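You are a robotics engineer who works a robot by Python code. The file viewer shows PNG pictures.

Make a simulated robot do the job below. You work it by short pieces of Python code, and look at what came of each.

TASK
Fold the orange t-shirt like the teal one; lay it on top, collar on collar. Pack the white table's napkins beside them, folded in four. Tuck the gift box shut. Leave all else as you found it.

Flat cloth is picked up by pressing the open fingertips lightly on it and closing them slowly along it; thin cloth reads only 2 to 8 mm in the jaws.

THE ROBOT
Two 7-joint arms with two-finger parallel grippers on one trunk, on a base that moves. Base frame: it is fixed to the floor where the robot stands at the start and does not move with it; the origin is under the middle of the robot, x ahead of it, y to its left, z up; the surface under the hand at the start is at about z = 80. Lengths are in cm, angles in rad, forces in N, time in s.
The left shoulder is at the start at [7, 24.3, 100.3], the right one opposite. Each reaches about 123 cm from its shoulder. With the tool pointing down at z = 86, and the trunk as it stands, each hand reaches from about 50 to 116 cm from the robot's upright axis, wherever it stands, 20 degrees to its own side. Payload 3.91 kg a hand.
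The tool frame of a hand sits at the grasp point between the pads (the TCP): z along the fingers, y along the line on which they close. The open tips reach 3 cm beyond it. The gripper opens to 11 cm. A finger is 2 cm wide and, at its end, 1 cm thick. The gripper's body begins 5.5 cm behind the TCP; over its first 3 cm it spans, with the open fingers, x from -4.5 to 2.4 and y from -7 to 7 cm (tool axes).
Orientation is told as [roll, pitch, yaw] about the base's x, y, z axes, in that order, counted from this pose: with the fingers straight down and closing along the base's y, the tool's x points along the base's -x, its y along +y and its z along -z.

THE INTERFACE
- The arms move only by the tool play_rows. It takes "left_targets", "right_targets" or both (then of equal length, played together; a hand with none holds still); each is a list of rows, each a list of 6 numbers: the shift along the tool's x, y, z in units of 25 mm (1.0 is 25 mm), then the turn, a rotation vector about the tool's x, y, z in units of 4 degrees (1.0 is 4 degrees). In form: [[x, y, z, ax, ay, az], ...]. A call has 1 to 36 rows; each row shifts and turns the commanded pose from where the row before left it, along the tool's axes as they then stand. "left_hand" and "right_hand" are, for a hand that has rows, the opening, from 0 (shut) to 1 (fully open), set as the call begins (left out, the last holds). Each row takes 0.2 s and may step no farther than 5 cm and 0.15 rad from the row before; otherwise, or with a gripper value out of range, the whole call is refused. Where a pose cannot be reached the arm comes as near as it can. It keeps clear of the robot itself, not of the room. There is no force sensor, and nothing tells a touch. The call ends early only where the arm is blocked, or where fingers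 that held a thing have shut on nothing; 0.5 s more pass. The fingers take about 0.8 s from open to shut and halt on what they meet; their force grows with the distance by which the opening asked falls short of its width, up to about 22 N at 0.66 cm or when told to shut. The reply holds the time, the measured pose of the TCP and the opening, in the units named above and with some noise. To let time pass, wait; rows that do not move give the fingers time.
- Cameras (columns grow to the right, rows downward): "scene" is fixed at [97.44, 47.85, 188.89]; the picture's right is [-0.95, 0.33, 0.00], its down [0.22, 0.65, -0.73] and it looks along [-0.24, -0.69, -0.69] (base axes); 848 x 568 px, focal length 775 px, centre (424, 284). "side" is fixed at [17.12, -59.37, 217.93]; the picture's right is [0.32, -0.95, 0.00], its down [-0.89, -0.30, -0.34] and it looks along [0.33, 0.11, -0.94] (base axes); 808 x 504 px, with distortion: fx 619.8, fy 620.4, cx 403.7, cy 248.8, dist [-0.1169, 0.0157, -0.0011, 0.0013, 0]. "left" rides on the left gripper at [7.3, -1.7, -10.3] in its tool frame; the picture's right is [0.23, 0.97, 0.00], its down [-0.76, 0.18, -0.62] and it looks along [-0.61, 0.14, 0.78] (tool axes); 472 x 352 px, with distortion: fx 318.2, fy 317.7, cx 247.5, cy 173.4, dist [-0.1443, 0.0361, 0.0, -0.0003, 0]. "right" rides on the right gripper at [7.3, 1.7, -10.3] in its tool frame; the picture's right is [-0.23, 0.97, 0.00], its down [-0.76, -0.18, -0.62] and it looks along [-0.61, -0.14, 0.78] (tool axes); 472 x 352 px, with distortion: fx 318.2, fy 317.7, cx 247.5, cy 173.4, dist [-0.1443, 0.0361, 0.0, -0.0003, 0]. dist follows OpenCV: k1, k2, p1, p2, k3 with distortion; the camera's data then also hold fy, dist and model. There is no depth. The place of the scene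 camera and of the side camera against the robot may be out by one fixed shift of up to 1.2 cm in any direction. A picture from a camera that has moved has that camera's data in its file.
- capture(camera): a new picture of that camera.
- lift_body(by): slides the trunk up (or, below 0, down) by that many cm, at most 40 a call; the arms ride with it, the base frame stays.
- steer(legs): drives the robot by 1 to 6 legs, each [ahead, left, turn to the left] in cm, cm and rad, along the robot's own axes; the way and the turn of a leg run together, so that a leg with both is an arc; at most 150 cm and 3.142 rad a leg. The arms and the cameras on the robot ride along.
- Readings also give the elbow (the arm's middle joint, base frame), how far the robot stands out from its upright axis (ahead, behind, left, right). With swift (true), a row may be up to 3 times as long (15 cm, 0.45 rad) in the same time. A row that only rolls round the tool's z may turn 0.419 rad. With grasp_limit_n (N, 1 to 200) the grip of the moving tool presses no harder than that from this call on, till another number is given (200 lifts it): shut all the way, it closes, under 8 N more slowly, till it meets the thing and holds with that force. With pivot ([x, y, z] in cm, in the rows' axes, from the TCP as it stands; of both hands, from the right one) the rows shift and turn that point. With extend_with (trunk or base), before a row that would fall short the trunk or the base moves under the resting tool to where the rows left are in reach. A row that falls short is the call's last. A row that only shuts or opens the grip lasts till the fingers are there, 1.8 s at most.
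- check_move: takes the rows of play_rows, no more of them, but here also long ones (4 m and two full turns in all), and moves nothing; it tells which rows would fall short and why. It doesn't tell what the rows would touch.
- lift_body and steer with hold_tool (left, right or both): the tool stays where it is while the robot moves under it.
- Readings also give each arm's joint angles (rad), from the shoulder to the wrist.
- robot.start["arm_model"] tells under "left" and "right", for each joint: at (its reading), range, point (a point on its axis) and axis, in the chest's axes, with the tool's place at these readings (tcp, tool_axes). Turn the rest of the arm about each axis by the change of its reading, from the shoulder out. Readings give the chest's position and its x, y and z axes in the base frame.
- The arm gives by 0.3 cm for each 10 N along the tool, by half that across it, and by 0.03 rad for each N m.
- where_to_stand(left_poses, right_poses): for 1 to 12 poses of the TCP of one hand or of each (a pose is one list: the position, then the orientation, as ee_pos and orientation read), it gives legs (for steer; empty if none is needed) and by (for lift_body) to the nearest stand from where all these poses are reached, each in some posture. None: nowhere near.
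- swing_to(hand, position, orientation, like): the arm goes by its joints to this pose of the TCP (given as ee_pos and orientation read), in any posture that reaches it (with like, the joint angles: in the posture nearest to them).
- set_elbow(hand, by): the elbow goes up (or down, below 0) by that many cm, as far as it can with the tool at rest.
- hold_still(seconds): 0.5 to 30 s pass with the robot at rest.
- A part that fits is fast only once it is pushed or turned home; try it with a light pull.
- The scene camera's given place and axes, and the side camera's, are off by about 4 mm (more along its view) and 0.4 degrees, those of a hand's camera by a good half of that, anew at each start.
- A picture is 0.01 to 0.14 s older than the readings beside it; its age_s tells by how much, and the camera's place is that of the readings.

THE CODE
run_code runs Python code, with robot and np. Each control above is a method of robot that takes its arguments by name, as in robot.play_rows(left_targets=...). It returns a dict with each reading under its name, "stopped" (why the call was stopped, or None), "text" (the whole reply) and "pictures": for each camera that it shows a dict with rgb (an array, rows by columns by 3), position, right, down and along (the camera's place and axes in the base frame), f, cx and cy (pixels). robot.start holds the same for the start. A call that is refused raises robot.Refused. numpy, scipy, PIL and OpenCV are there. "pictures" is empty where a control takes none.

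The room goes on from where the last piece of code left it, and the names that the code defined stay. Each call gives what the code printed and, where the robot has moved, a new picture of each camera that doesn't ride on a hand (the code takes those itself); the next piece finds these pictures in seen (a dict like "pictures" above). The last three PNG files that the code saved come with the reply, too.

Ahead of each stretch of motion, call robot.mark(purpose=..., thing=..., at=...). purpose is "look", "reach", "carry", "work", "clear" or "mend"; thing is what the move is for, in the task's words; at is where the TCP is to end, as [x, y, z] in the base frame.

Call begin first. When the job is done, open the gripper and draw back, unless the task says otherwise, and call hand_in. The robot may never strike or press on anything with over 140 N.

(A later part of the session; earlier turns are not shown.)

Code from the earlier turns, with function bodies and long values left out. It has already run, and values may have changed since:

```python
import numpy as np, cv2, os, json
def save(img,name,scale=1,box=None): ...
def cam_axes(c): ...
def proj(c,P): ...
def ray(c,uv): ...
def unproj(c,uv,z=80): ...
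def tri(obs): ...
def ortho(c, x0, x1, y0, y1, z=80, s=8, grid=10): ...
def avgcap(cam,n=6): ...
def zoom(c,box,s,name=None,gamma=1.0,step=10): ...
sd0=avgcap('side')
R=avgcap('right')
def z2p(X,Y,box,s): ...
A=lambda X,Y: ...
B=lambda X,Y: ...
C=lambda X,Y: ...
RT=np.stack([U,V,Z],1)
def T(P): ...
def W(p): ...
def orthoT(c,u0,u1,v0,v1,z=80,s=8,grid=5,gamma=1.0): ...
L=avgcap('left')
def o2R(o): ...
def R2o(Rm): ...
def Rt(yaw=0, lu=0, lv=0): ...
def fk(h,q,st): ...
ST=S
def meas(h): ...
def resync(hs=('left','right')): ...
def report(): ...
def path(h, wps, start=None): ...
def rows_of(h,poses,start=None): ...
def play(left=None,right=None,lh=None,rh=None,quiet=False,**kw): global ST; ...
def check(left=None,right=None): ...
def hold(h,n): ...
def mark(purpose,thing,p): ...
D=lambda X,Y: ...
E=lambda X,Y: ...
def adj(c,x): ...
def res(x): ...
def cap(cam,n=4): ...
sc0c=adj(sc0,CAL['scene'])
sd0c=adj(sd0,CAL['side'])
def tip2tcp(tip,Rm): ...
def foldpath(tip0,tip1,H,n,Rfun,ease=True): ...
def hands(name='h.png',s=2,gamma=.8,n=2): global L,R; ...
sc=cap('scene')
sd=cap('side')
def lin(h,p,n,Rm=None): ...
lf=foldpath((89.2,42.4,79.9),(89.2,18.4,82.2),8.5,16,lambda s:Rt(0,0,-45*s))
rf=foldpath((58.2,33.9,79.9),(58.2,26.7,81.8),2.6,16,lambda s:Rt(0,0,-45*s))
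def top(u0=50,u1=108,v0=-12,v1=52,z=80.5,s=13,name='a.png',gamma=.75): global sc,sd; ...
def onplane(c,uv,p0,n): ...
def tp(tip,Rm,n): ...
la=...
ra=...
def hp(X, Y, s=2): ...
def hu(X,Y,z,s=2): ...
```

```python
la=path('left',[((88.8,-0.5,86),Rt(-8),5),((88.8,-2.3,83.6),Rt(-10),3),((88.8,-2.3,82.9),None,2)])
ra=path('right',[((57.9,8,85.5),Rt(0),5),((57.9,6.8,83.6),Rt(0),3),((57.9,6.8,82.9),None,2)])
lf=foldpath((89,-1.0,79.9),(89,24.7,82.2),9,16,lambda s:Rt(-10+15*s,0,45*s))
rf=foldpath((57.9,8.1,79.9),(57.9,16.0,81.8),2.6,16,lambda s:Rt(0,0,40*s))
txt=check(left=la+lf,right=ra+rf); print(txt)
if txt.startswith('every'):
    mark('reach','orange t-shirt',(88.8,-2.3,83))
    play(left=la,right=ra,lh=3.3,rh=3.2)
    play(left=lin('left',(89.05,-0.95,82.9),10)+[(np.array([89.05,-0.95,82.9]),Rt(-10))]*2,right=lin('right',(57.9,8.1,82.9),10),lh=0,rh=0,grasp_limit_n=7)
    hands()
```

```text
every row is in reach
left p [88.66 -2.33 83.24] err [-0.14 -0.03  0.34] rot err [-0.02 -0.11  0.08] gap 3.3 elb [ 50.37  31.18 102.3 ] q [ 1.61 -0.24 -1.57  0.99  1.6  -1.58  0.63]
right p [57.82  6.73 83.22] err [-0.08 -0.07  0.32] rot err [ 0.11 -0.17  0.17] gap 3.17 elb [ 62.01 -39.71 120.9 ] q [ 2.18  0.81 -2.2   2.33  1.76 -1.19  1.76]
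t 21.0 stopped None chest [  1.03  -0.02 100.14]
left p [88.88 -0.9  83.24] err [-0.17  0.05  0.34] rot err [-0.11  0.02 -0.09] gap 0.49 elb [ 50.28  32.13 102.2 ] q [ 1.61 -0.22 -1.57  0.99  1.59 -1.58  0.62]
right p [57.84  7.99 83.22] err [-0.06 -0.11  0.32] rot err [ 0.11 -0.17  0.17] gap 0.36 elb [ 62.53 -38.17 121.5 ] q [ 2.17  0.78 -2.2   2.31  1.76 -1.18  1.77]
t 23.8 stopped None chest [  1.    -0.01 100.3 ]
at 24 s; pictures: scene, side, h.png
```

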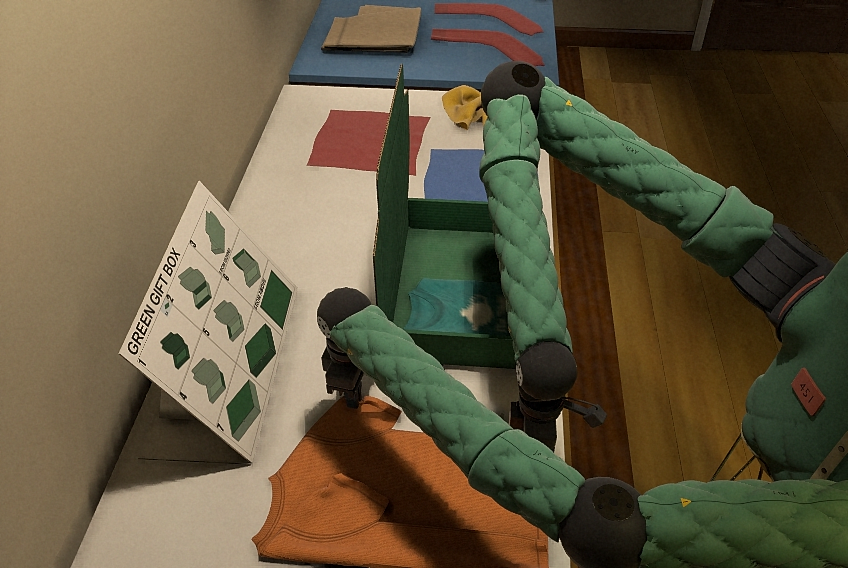

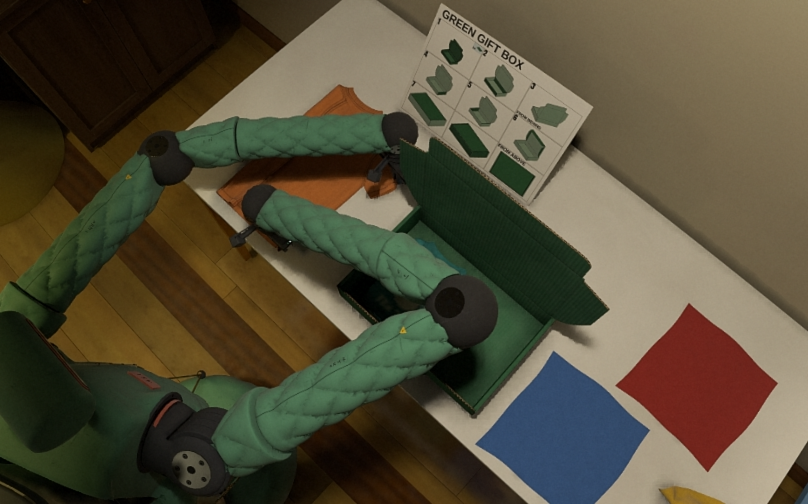

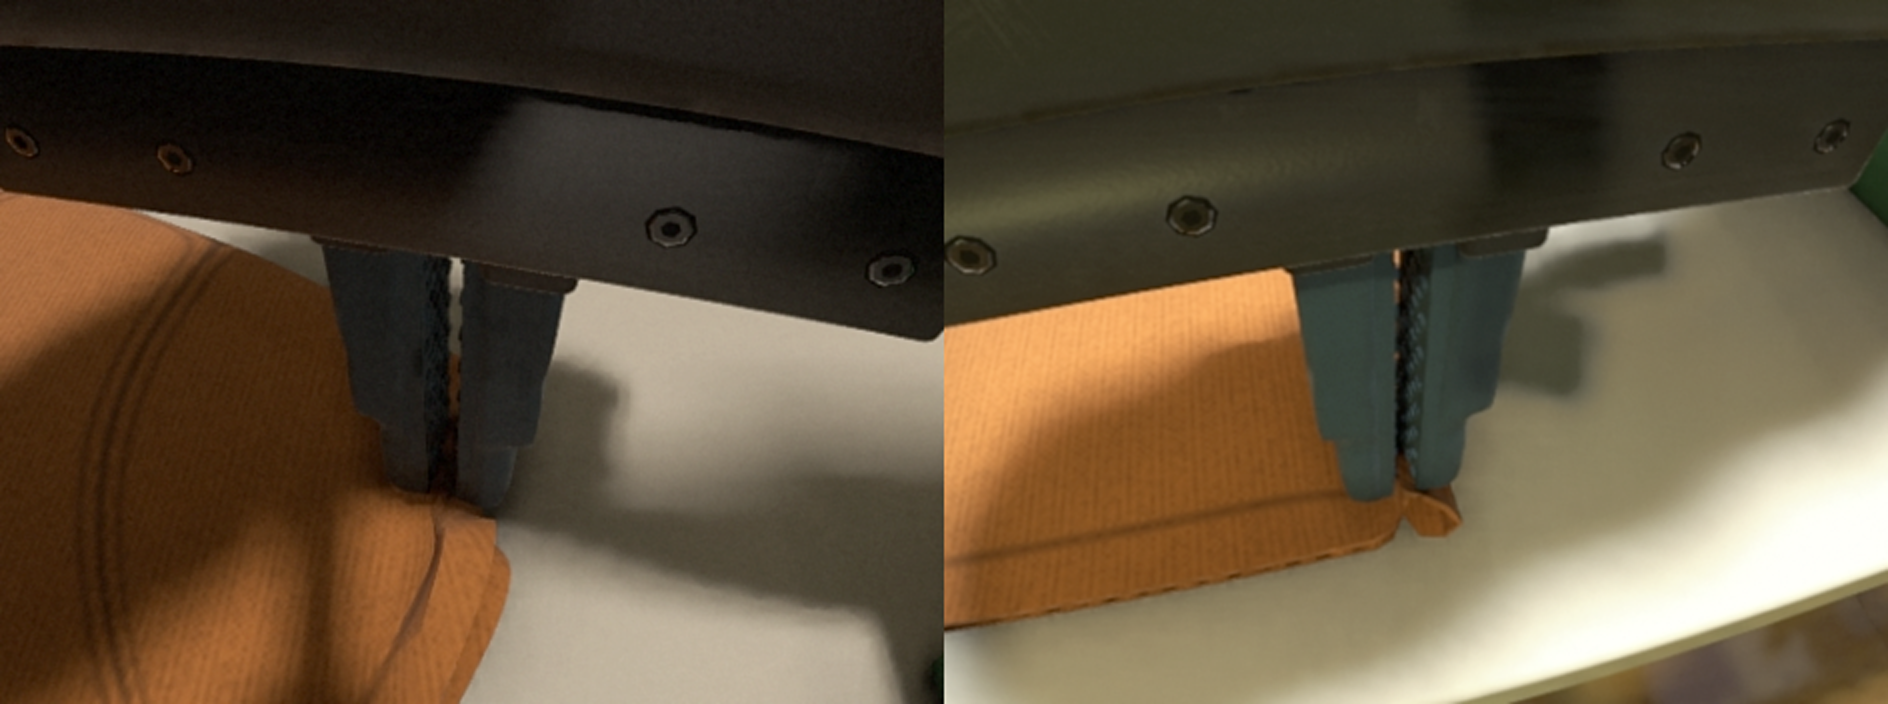

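```python
lf=hold('left',2)+foldpath((89.05,-0.95,79.9),(89,24.5,82.7),9,17,lambda s:Rt(-10+12*s,0,45*s))
rf=hold('right',2)+foldpath((57.9,8.1,79.9),(57.9,15.5,81.8),2.6,17,lambda s:Rt(0,0,42*s))
mark('work','orange t-shirt',lf[-1][0])
play(left=lf,right=rf,lh=0,rh=0,grasp_limit_n=20)
hands(); top()
```

```text
left p [88.86 26.76 84.91] err [-0.14  0.13  0.09] rot err [-0.23  0.18  0.19] gap 0.36 elb [40.86 54.75 90.7 ] q [ 1.37  0.23 -1.19  1.1   1.96 -1.45  0.45]
right p [57.74 17.5  84.16] err [-0.16 -0.01  0.13] rot err [ 0.12 -0.   -0.12] gap 0.36 elb [ 63.09 -11.65 126.5 ] q [ 2.13  0.28 -2.23  1.98  2.11 -1.67  1.77]
t 28.7 stopped None chest [  1.05   0.46 100.16]
at 29 s; pictures: scene, side, h.png, a.png
```

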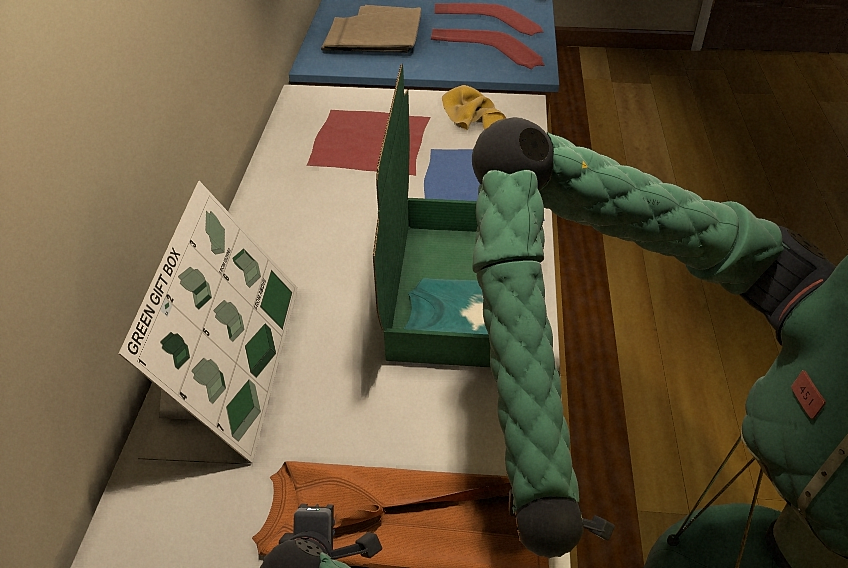

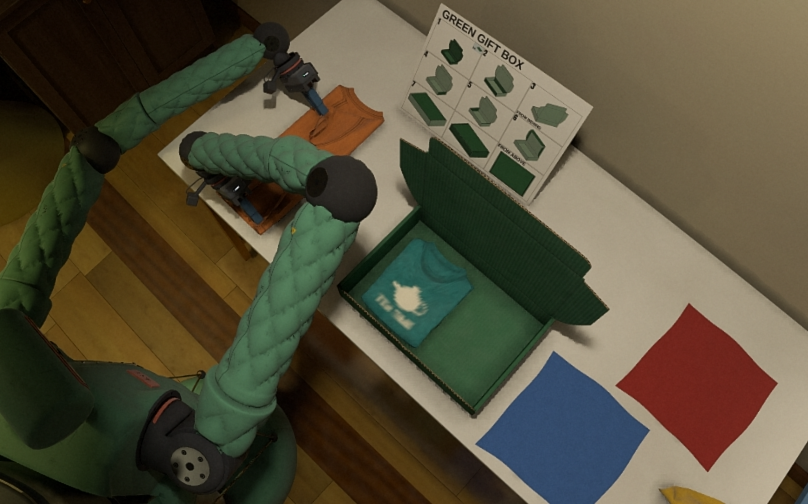

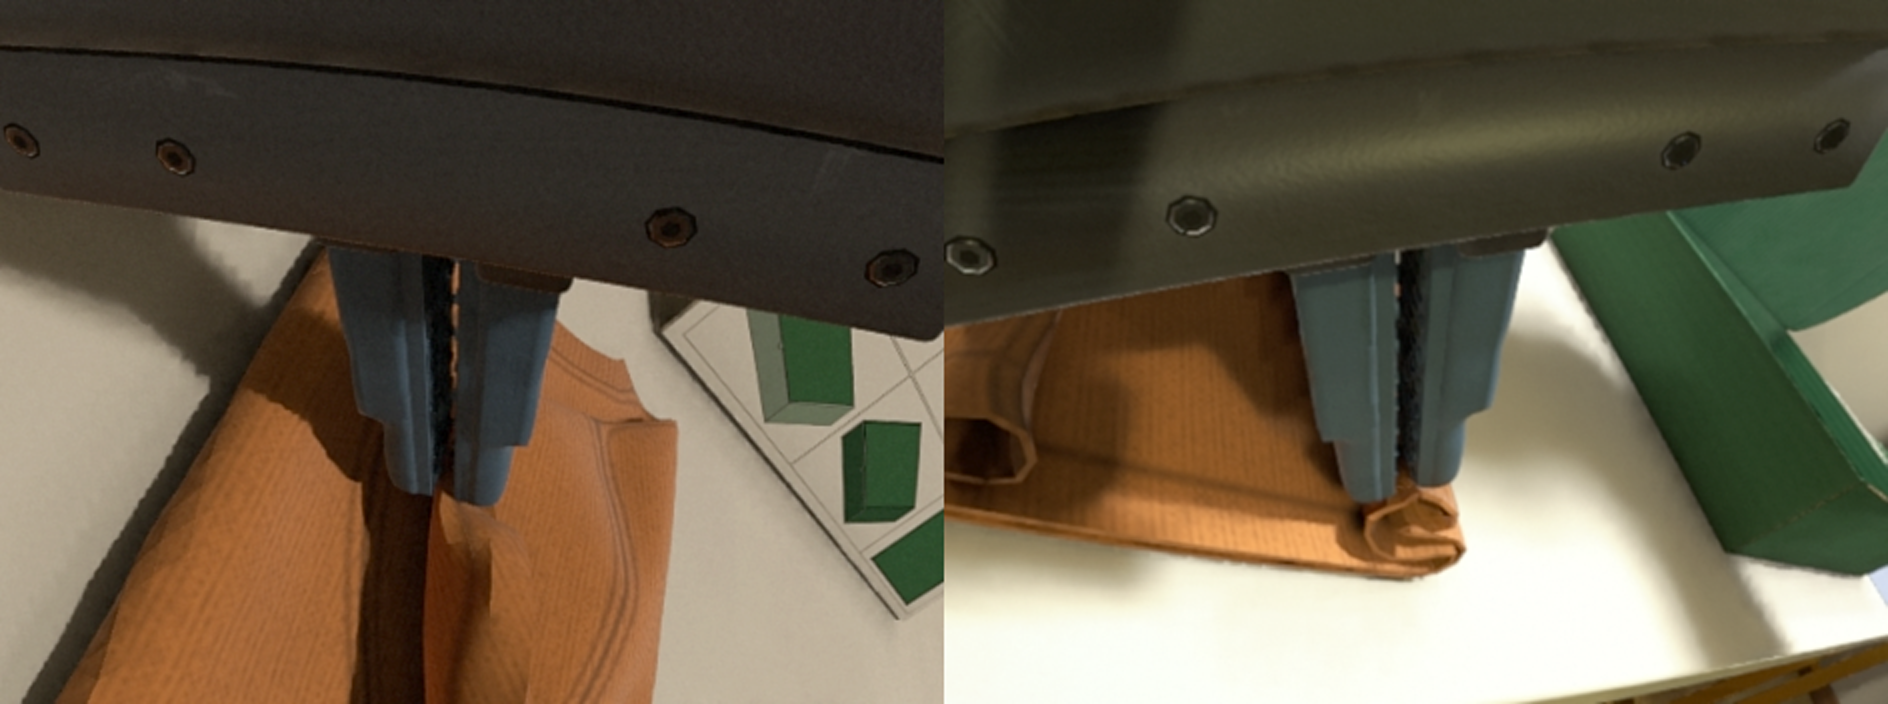

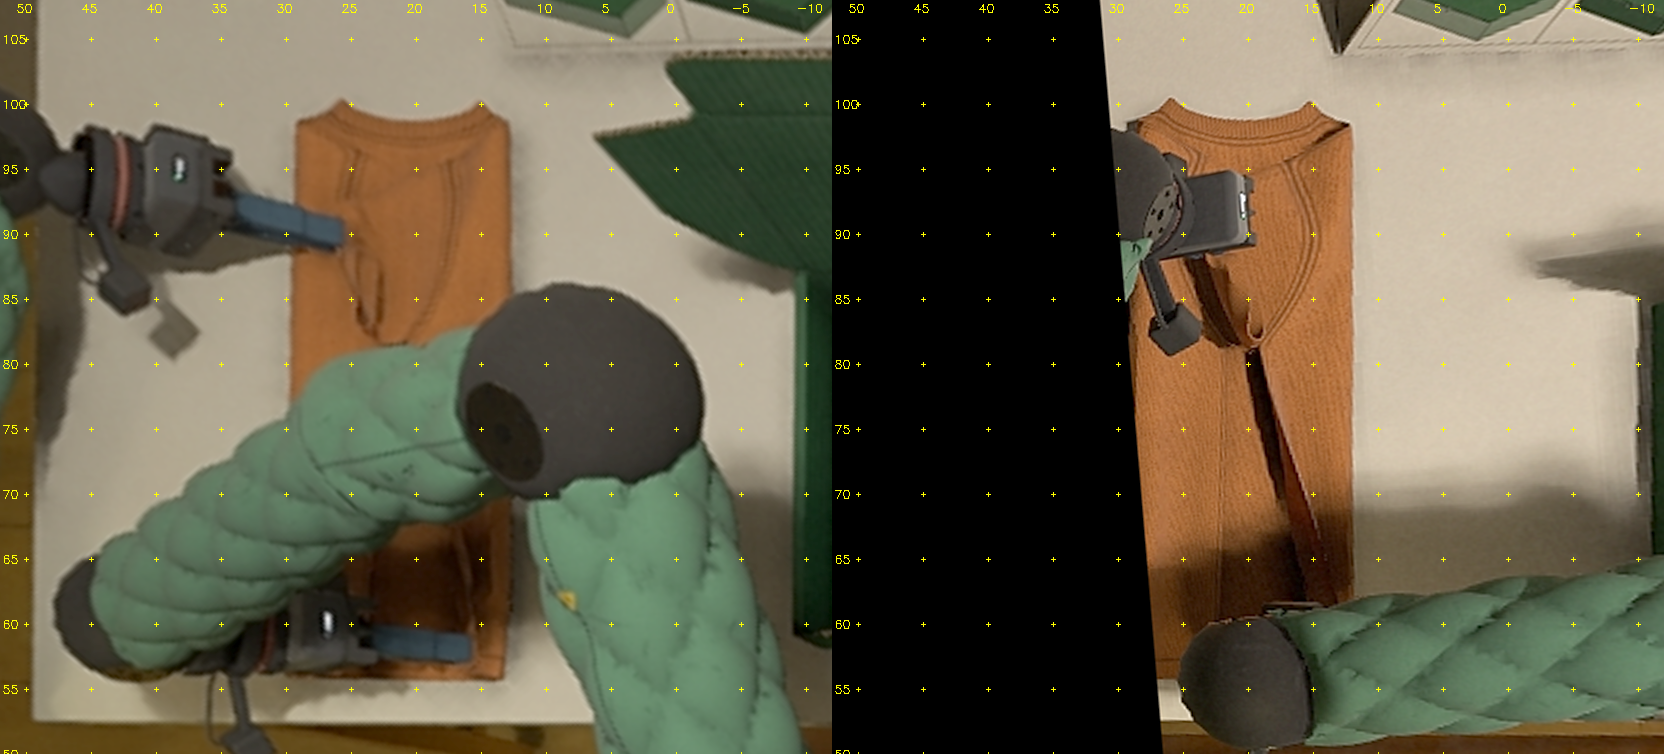

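```python
la=path('left',[tp((89,24.6,82.7),Rt(2,0,43),2),tp((89,27,82.3),Rt(0,0,25),4),tp((89,31,82.2),Rt(0,0,12),4),tp((89.5,33,87),Rt(-24,0,15),4),tp((91,32,91),Rt(-55,0,20),4)])
ra=path('right',[tp((57.9,15.6,81.9),Rt(0,0,40),2),tp((57.9,18,81.5),Rt(0,0,22),4),tp((57.9,21.5,81.5),Rt(0,0,5),4),tp((60,21,86),Rt(22,0,0),4),tp((70,17,91),Rt(52,0,0),4)])
print(check(left=la,right=ra))
mark('clear','orange t-shirt',la[-1][0])
play(left=la,right=ra,lh=2,rh=2,grasp_limit_n=200)
LID=np.array([[84.5,v,z] for v,z in [(-11.4,88),(-9.8,89),(-7.5,93.5),(-5.8,99.7),(-5.9,105),(-5.9,111.3),(-9,113),(-13,114.5),(-13.2,120),(-14,121.4)]+[(v,121.4) for v in range(-16,-49,-3)]+[(-49.3,120),(-50,114),(-53,112.5),(-56.7,111),(-56.8,105),(-56.8,99.2),(-54.7,93.4),(-52.8,89.8)]+[(v,z) for v in range(-12,-52,-3) for z in range(88,121,3)]])
def segd(P,a,b):
    t=np.clip(((P-a)@(b-a))/((b-a)@(b-a)),0,1); return np.linalg.norm(P-(a+t[:,None]*(b-a)),axis=1).min()
def lidclear():
    for h in('left','right'):
        p,Rm=meas(h); w=p-19*Rm[:,2]; e=T(ST[h+'_elbow'])
        print(h,'wrist',w,'forearm axis to lid %.1f'%segd(LID,w,e))
lidclear(); hands(); top()
```

```text
every row is in reach
left p [90.86 33.12 93.94] err [-0.14  0.1   0.12] rot err [-0.19 -0.13  0.01] gap 2.05 elb [ 42.76  53.19 101.9 ] q [ 1.58  0.19 -1.3   0.99  1.75 -1.66 -0.55]
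right p [69.83 17.   94.18] err [-0.17  0.    0.18] rot err [0.05 0.25 0.07] gap 2.05 elb [ 64.38 -32.74 121.3 ] q [ 2.1   0.69 -1.97  1.94  1.93 -1.39  0.65]
t 33.0 stopped None chest [  1.08   0.34 100.3 ]
left wrist [ 90.82  39.68 111.77] forearm axis to lid 46.0
right wrist [ 69.91  16.99 113.18] forearm axis to lid 17.7
at 33 s; pictures: scene, side, h.png, a.png
```

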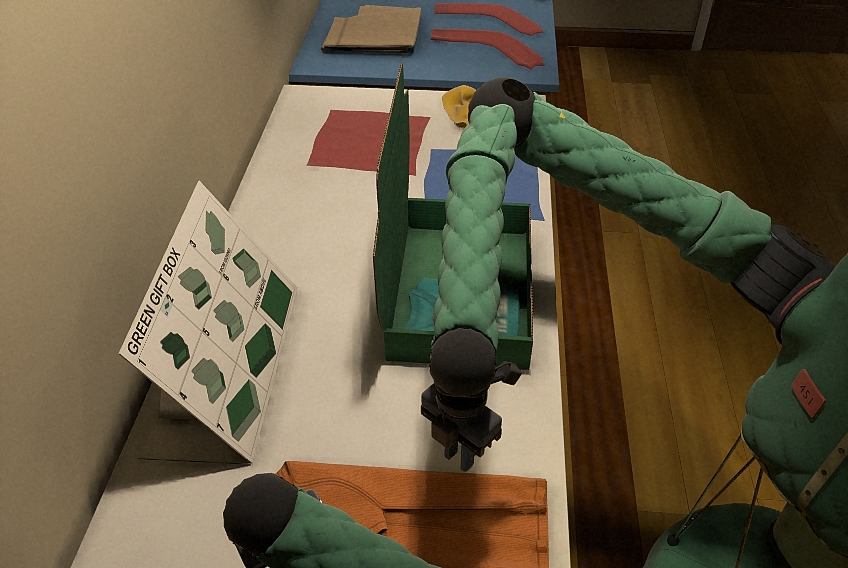

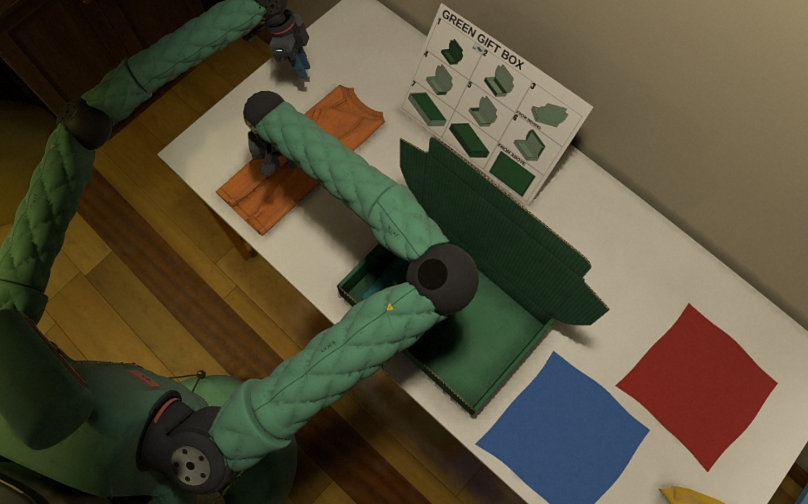

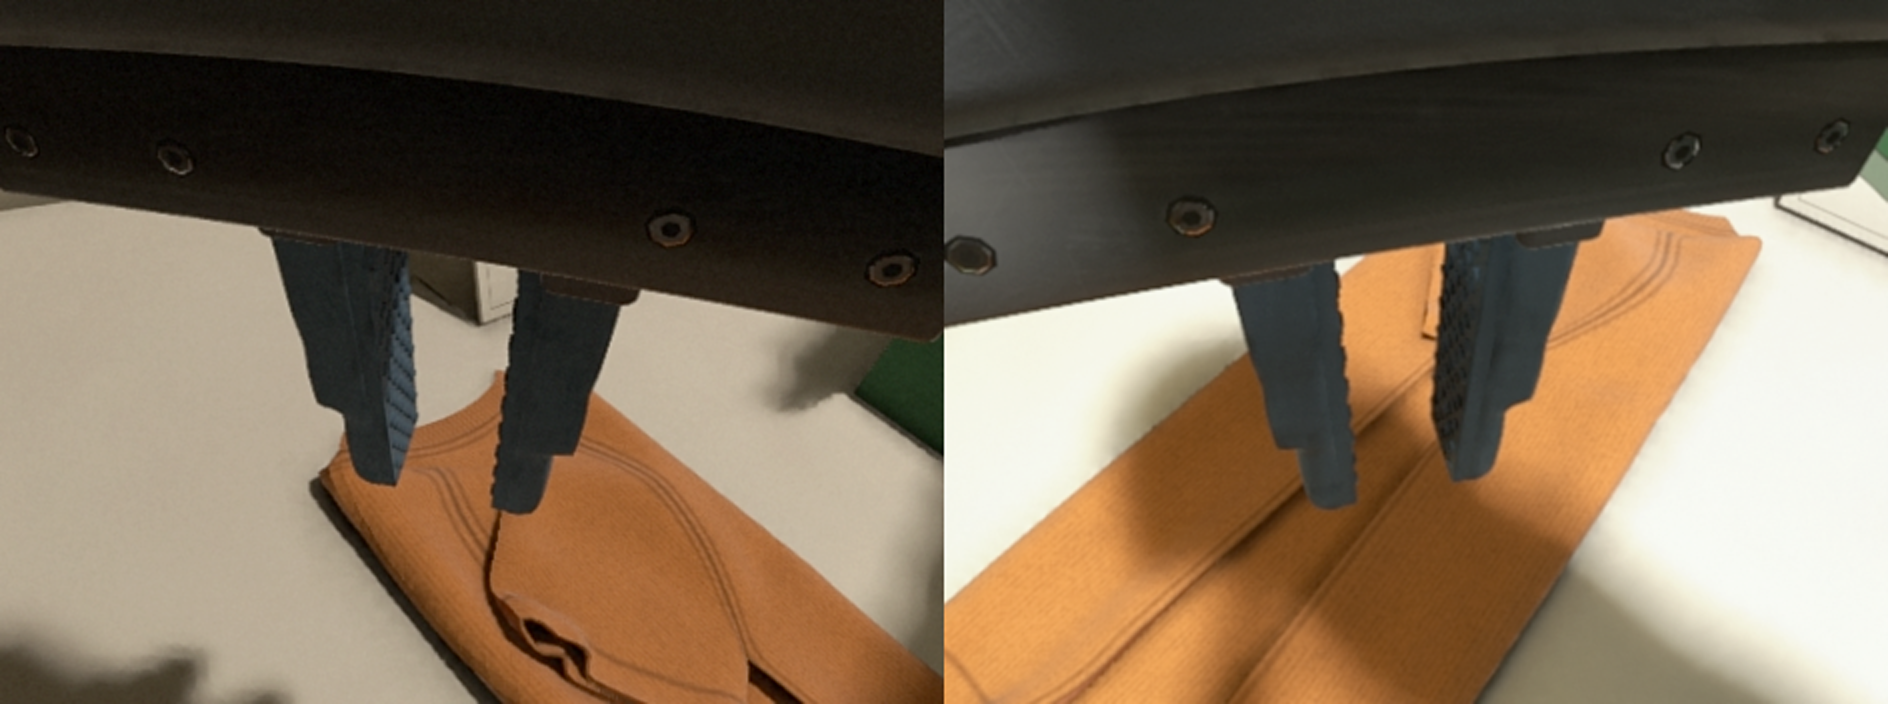

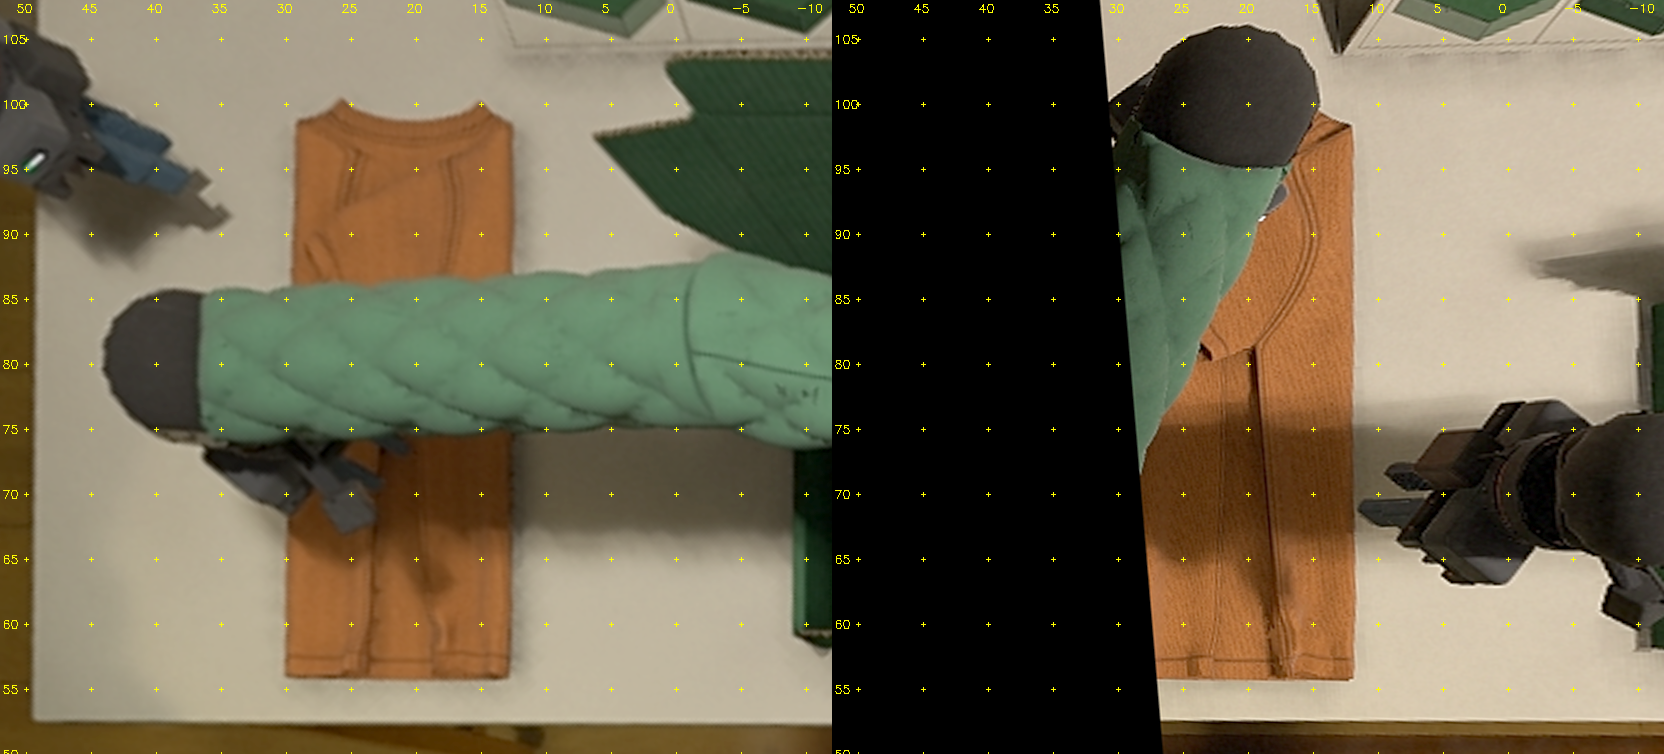

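```python
RL=Rt(-90,0,20); RR_=Rt(90,0,0)
la=path('left',[tp((96.3,27.6,85.5),RL,8)])
ra=path('right',[tp((86,16.5,88),RR_,8)])
la2=path('left',[tp((96.3,27,80.2),RL,4)],start=la[-1]); ra2=path('right',[tp((96.3,14.8,84),RR_,4),tp((96.3,14.8,80.2),RR_,2)],start=ra[-1])
print(check(left=la+la2,right=ra+ra2))
mark('reach','orange t-shirt',(96.3,14.8,83.3))
play(left=la,right=ra,lh=4,rh=4)
lidclear(); hands()
```

```text
every row is in reach
left p [96.21 28.65 88.53] err [-0.09  0.02  0.21] rot err [ 0.12 -0.11 -0.15] gap 4.06 elb [ 46.64  45.72 100.1 ] q [ 1.55  0.04 -1.3   0.77  1.69 -1.62 -1.24]
right p [85.83 16.47 91.16] err [-0.17 -0.03  0.16] rot err [-0.   -0.11 -0.11] gap 4.06 elb [ 66.99 -30.49 116.  ] q [ 1.96  0.67 -1.93  1.61  1.86 -1.45 -0.28]
t 35.3 stopped None chest [  1.18   0.27 100.31]
left wrist [ 96.19  35.11 106.4 ] forearm axis to lid 42.6
right wrist [ 85.79  16.47 110.16] forearm axis to lid 7.2
at 35 s; pictures: scene, side, h.png
```

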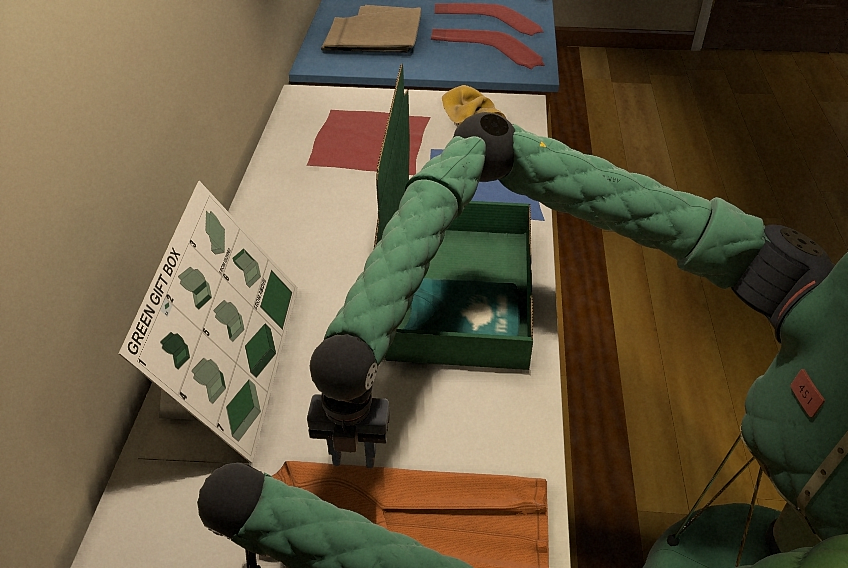

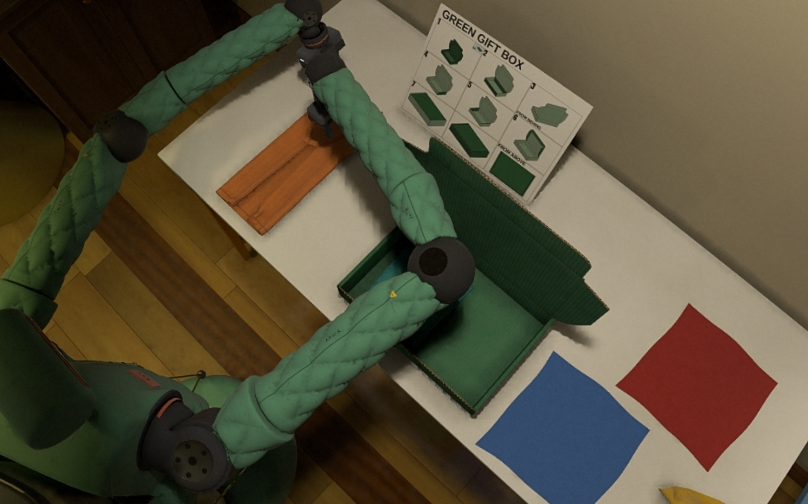

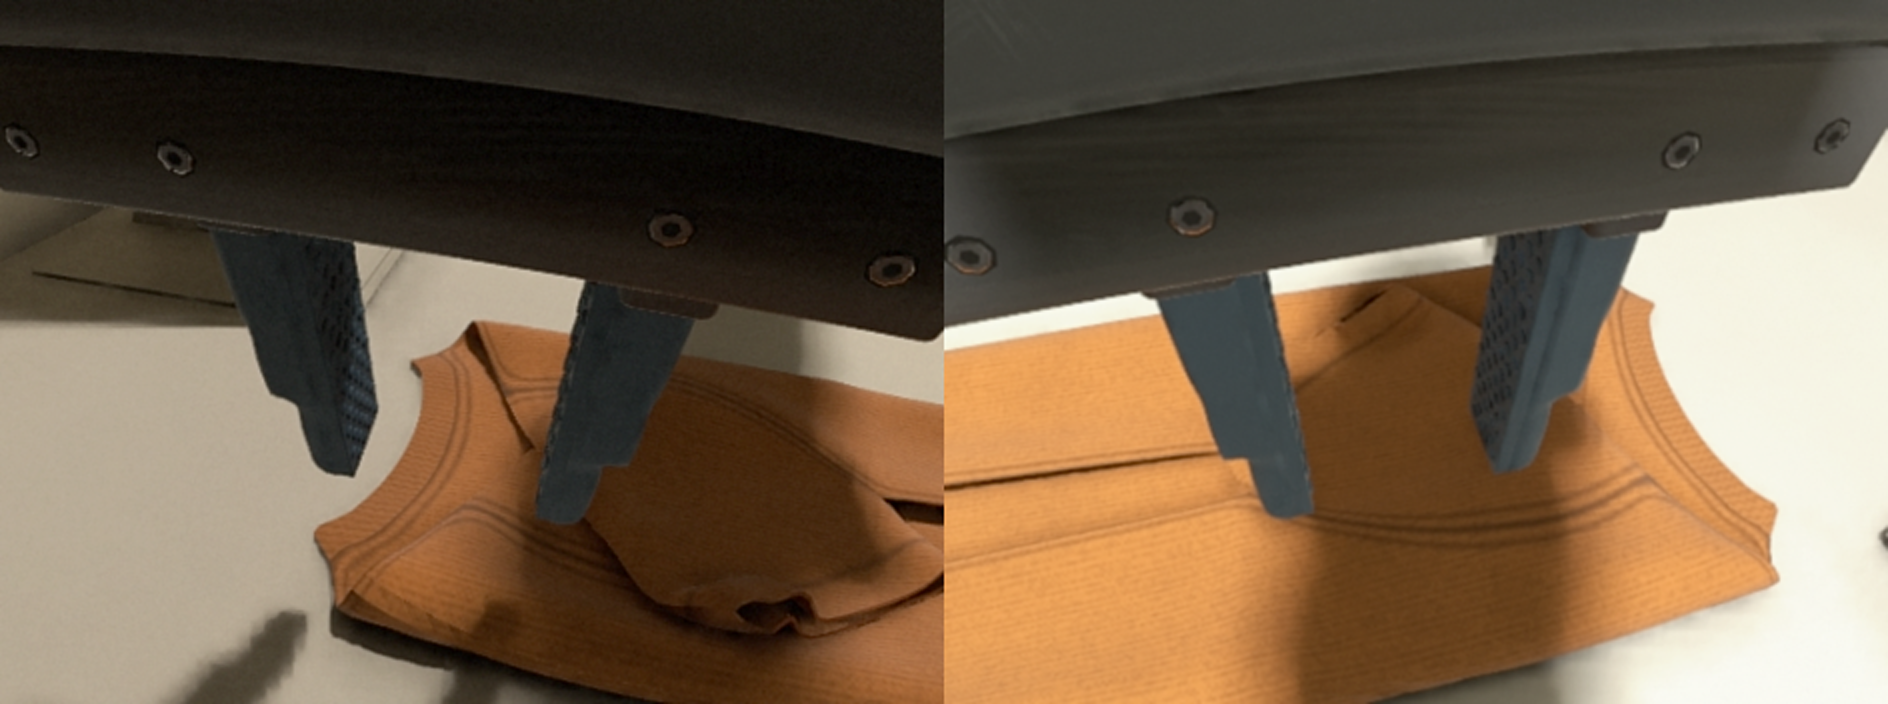

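```python
mark('reach','orange t-shirt',(96.3,14.8,83.3))
ST=robot.set_elbow(hand='right',by=18); print(ST['text']); report(); lidclear()
save(np.hstack([orthoT(L,84,104,8,34,z=80.5,s=28,grid=2,gamma=.7),orthoT(R,84,104,8,34,z=80.5,s=28,grid=2,gamma=.9)]),'b.png')
```

```text
t: 37.0
left_ee_pos: [99.59, -13.07, 88.44]
left_orientation: [0.0, -0.347, -1.991]
left_finger_gap: 4.06
left_joint angles: [1.548, 0.035, -1.304, 0.766, 1.686, -1.621, -1.246]
left_elbow: [61.2, 22.5, 100.1]
right_ee_pos: [85.21, -19.96, 91.05]
right_orientation: [0.002, -0.002, 1.157]
right_finger_gap: 4.06
right_joint angles: [2.321, 0.421, -2.548, 1.602, 2.323, -1.073, -0.518]
right_elbow: [45.8, -44.4, 132.3]
trunk travel left (down, up): [-44.8, 49.2]
robot x, y, heading: [-0.01, 0.01, 0.004]
stands out: [108.0, 27.0, 32.0, 54.0]
chest position: [1.2, -0.22, 100.21]
chest axes: [[0.9999, 0.0, -0.012], [0.0, 1.0, 0.0022], [0.012, -0.0022, 0.9999]]
left p [96.3  28.57 88.44] err [-0.   -0.06  0.12] rot err [ 0.12 -0.   -0.08] gap 4.06 elb [ 46.76  45.45 100.1 ] q [ 1.55  0.04 -1.3   0.77  1.69 -1.62 -1.25]
right p [85.96 16.42 91.05] err [-0.04 -0.08  0.05] rot err [0.11 0.11 0.29] gap 4.06 elb [ 59.9  -21.93 132.3 ] q [ 2.32  0.42 -2.55  1.6   2.32 -1.07 -0.52]
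t 37.0 stopped None chest [  1.19   0.29 100.21]
left wrist [ 96.3   35.03 106.31] forearm axis to lid 42.5
right wrist [ 86.    16.39 110.05] forearm axis to lid 13.4
at 37 s; pictures: scene, side, b.png
```

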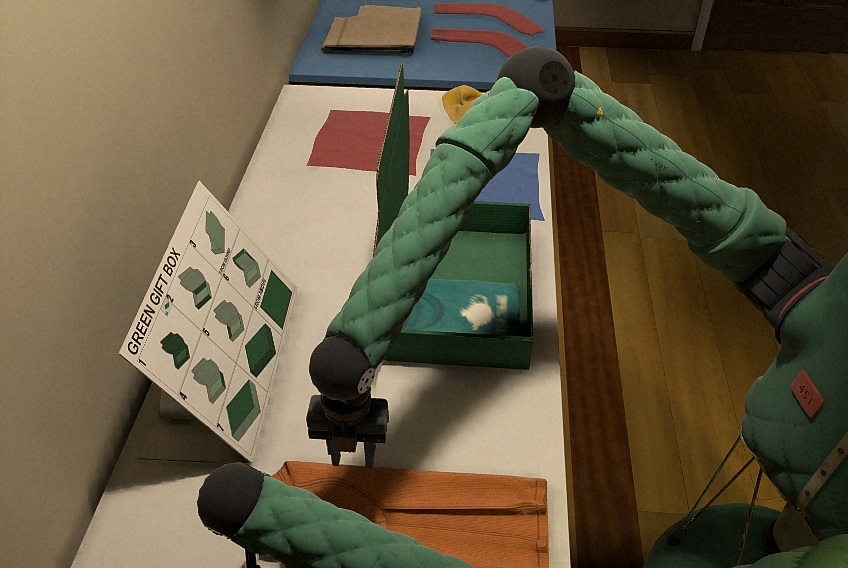

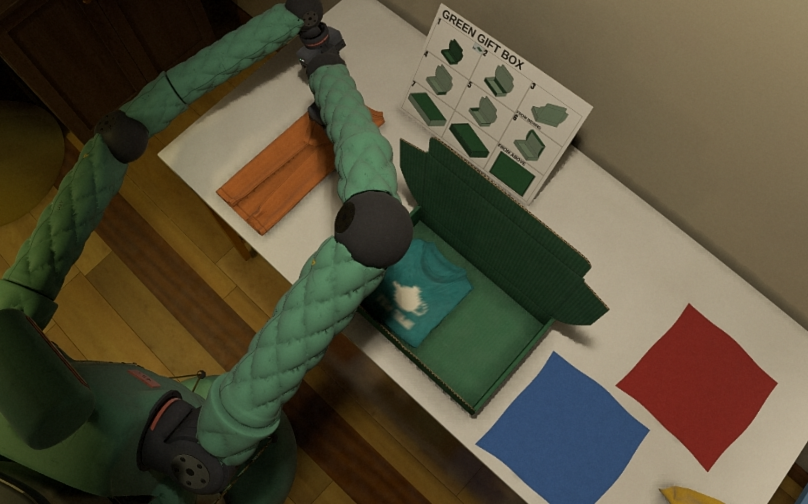

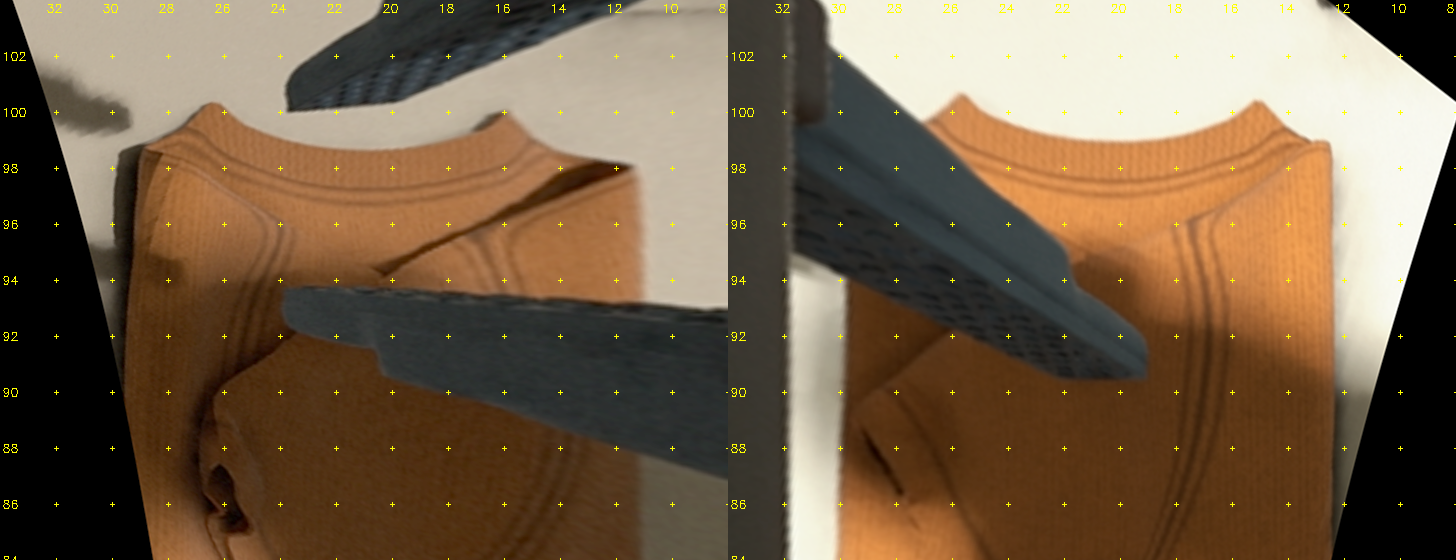

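```python
RL=Rt(-90,3,10); RR_=Rt(90,3,0)
la=path('left',[tp((96.2,27.3,83.5),RL,7)]); ra=path('right',[tp((96.2,14.7,83.5),RR_,7)])
print(check(left=la+path('left',[tp((96.2,27.2,80.1),RL,3)],start=la[-1]),right=ra+path('right',[tp((96.2,14.7,80),RR_,3)],start=ra[-1])))
play(left=la,right=ra,lh=3.7,rh=3.7); lidclear()
p,Rm=meas('right')
if segd(LID,p-19*Rm[:,2],T(ST['right_elbow']))>7.5:
    play(left=path('left',[tp((96.2,27.2,80.7),RL,3),tp((96.2,27.2,80.15),RL,2)]),right=path('right',[tp((96.2,14.7,80.6),RR_,3),tp((96.2,14.7,80.0),RR_,2)])); lidclear()
hands()
```

```text
every row is in reach
STOPPED t: 38.9
left_ee_pos: [99.27, -13.55, 86.98]
left_orientation: [-0.047, -0.204, -1.99]
left_finger_gap: 3.66
left_joint angles: [1.567, 0.0, -1.375, 0.747, 1.628, -1.667, -1.234]
left_elbow: [61.2, 20.5, 101.0]
right_ee_pos: [92.55, -24.53, 88.49]
right_orientation: [0.031, 0.0, 1.155]
right_finger_gap: 3.66
right_joint angles: [2.026, 0.564, -2.182, 1.375, 2.046, -1.332, -0.525]
right_elbow: [50.4, -50.7, 119.41]
left joints allow a turn about the tool's z of: [1.571, -4.189]
right joints allow a turn about the tool's z of: [3.665, -2.443]
trunk travel left (down, up): [-45.0, 49.0]
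robot x, y, heading: [0.03, -0.01, 0.003]
stands out: [108.0, 27.0, 31.0, 61.0]
chest position: [1.28, -0.31, 100.38]
chest axes: [[0.9999, -0.001, -0.0123], [0.001, 1.0, 0.0027], [0.0123, -0.0027, 0.9999]]
stopped in row 7 (right hand): the arm was blocked; the commanded pose is now the measured one
left p [96.2  28.   86.98] err [-0.16  0.18  0.53] rot err [-1.69 -0.34 -0.22] gap 3.66 elb [ 47.57  43.62 101.  ] q [ 1.57  0.   -1.38  0.75  1.63 -1.67 -1.23]
right p [94.53 15.23 88.49] err [-1.83  0.53  1.99] rot err [ 0.   -1.22  0.18] gap 3.66 elb [ 66.66 -25.82 119.41] q [ 2.03  0.56 -2.18  1.38  2.05 -1.33 -0.53]
t 38.9 stopped stopped in row 7 (right hand): the arm was blocked; the commanded pose is now the measured one chest [  1.3    0.24 100.38]
left wrist [ 97.09  31.84 105.57] forearm axis to lid 39.6
right wrist [ 95.11  15.24 107.48] forearm axis to lid 3.7
at 39 s; pictures: scene, side, h.png
```

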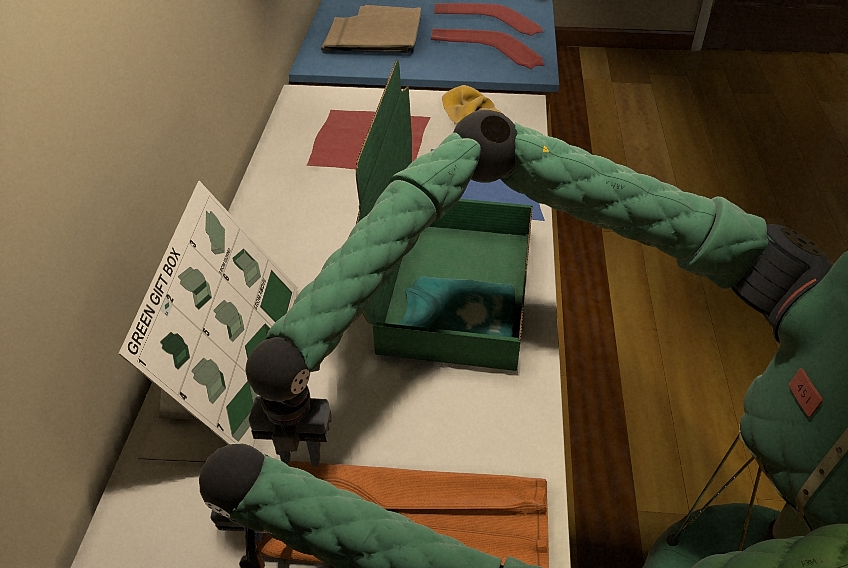

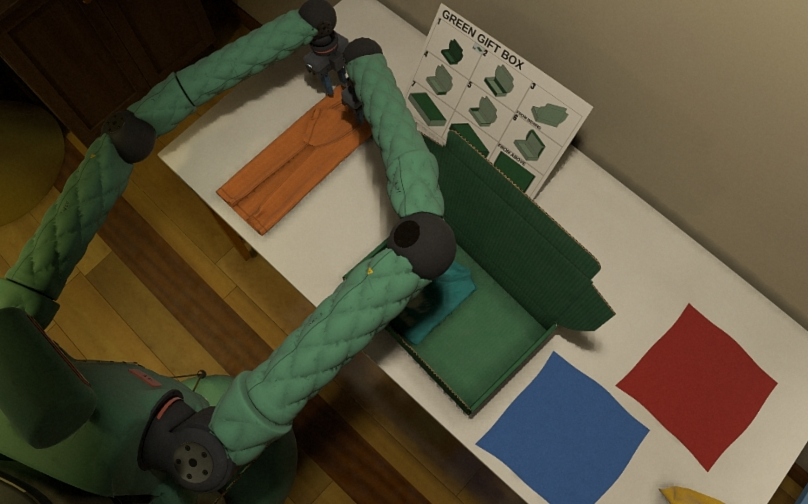

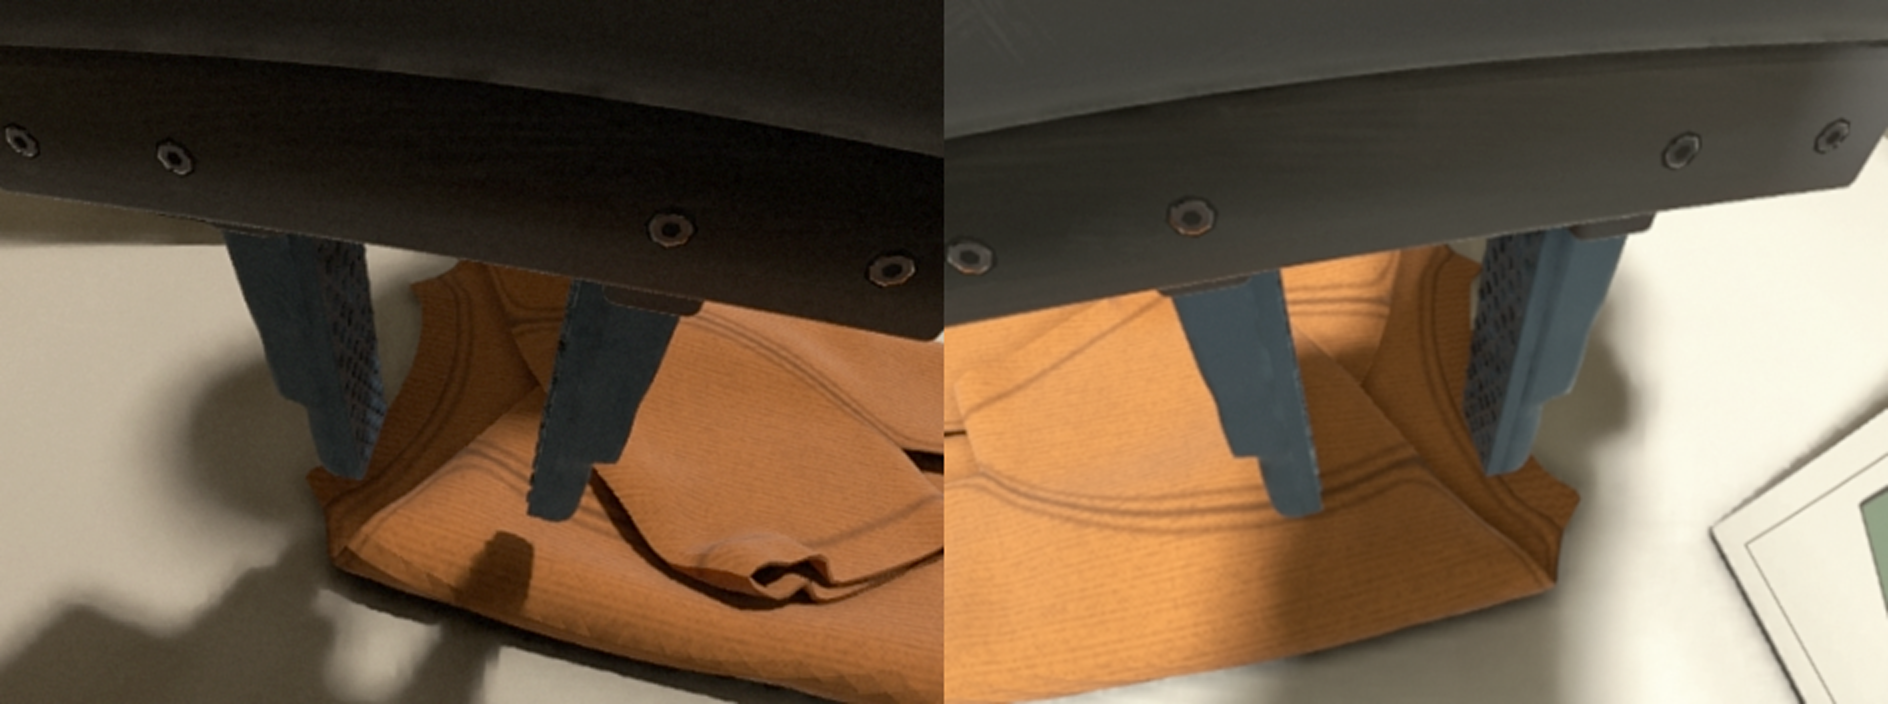

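```python
resync()
sc=cap('scene',2); sd=cap('side',3)
save(np.hstack([orthoT(sd0c,-90,150,-160,190,z=0,s=2.6,grid=20,gamma=.5),orthoT(sc0c,-90,150,-260,90,z=0,s=2.6,grid=20,gamma=.5)]),'a.png')
zoom(sd0,(0,0,300,330),4,'b.png',.45,step=20)
zoom(sc,(330,50,580,390),4,'c.png',.6);
```

```text
at 39 s; pictures: a.png, b.png, c.png
```

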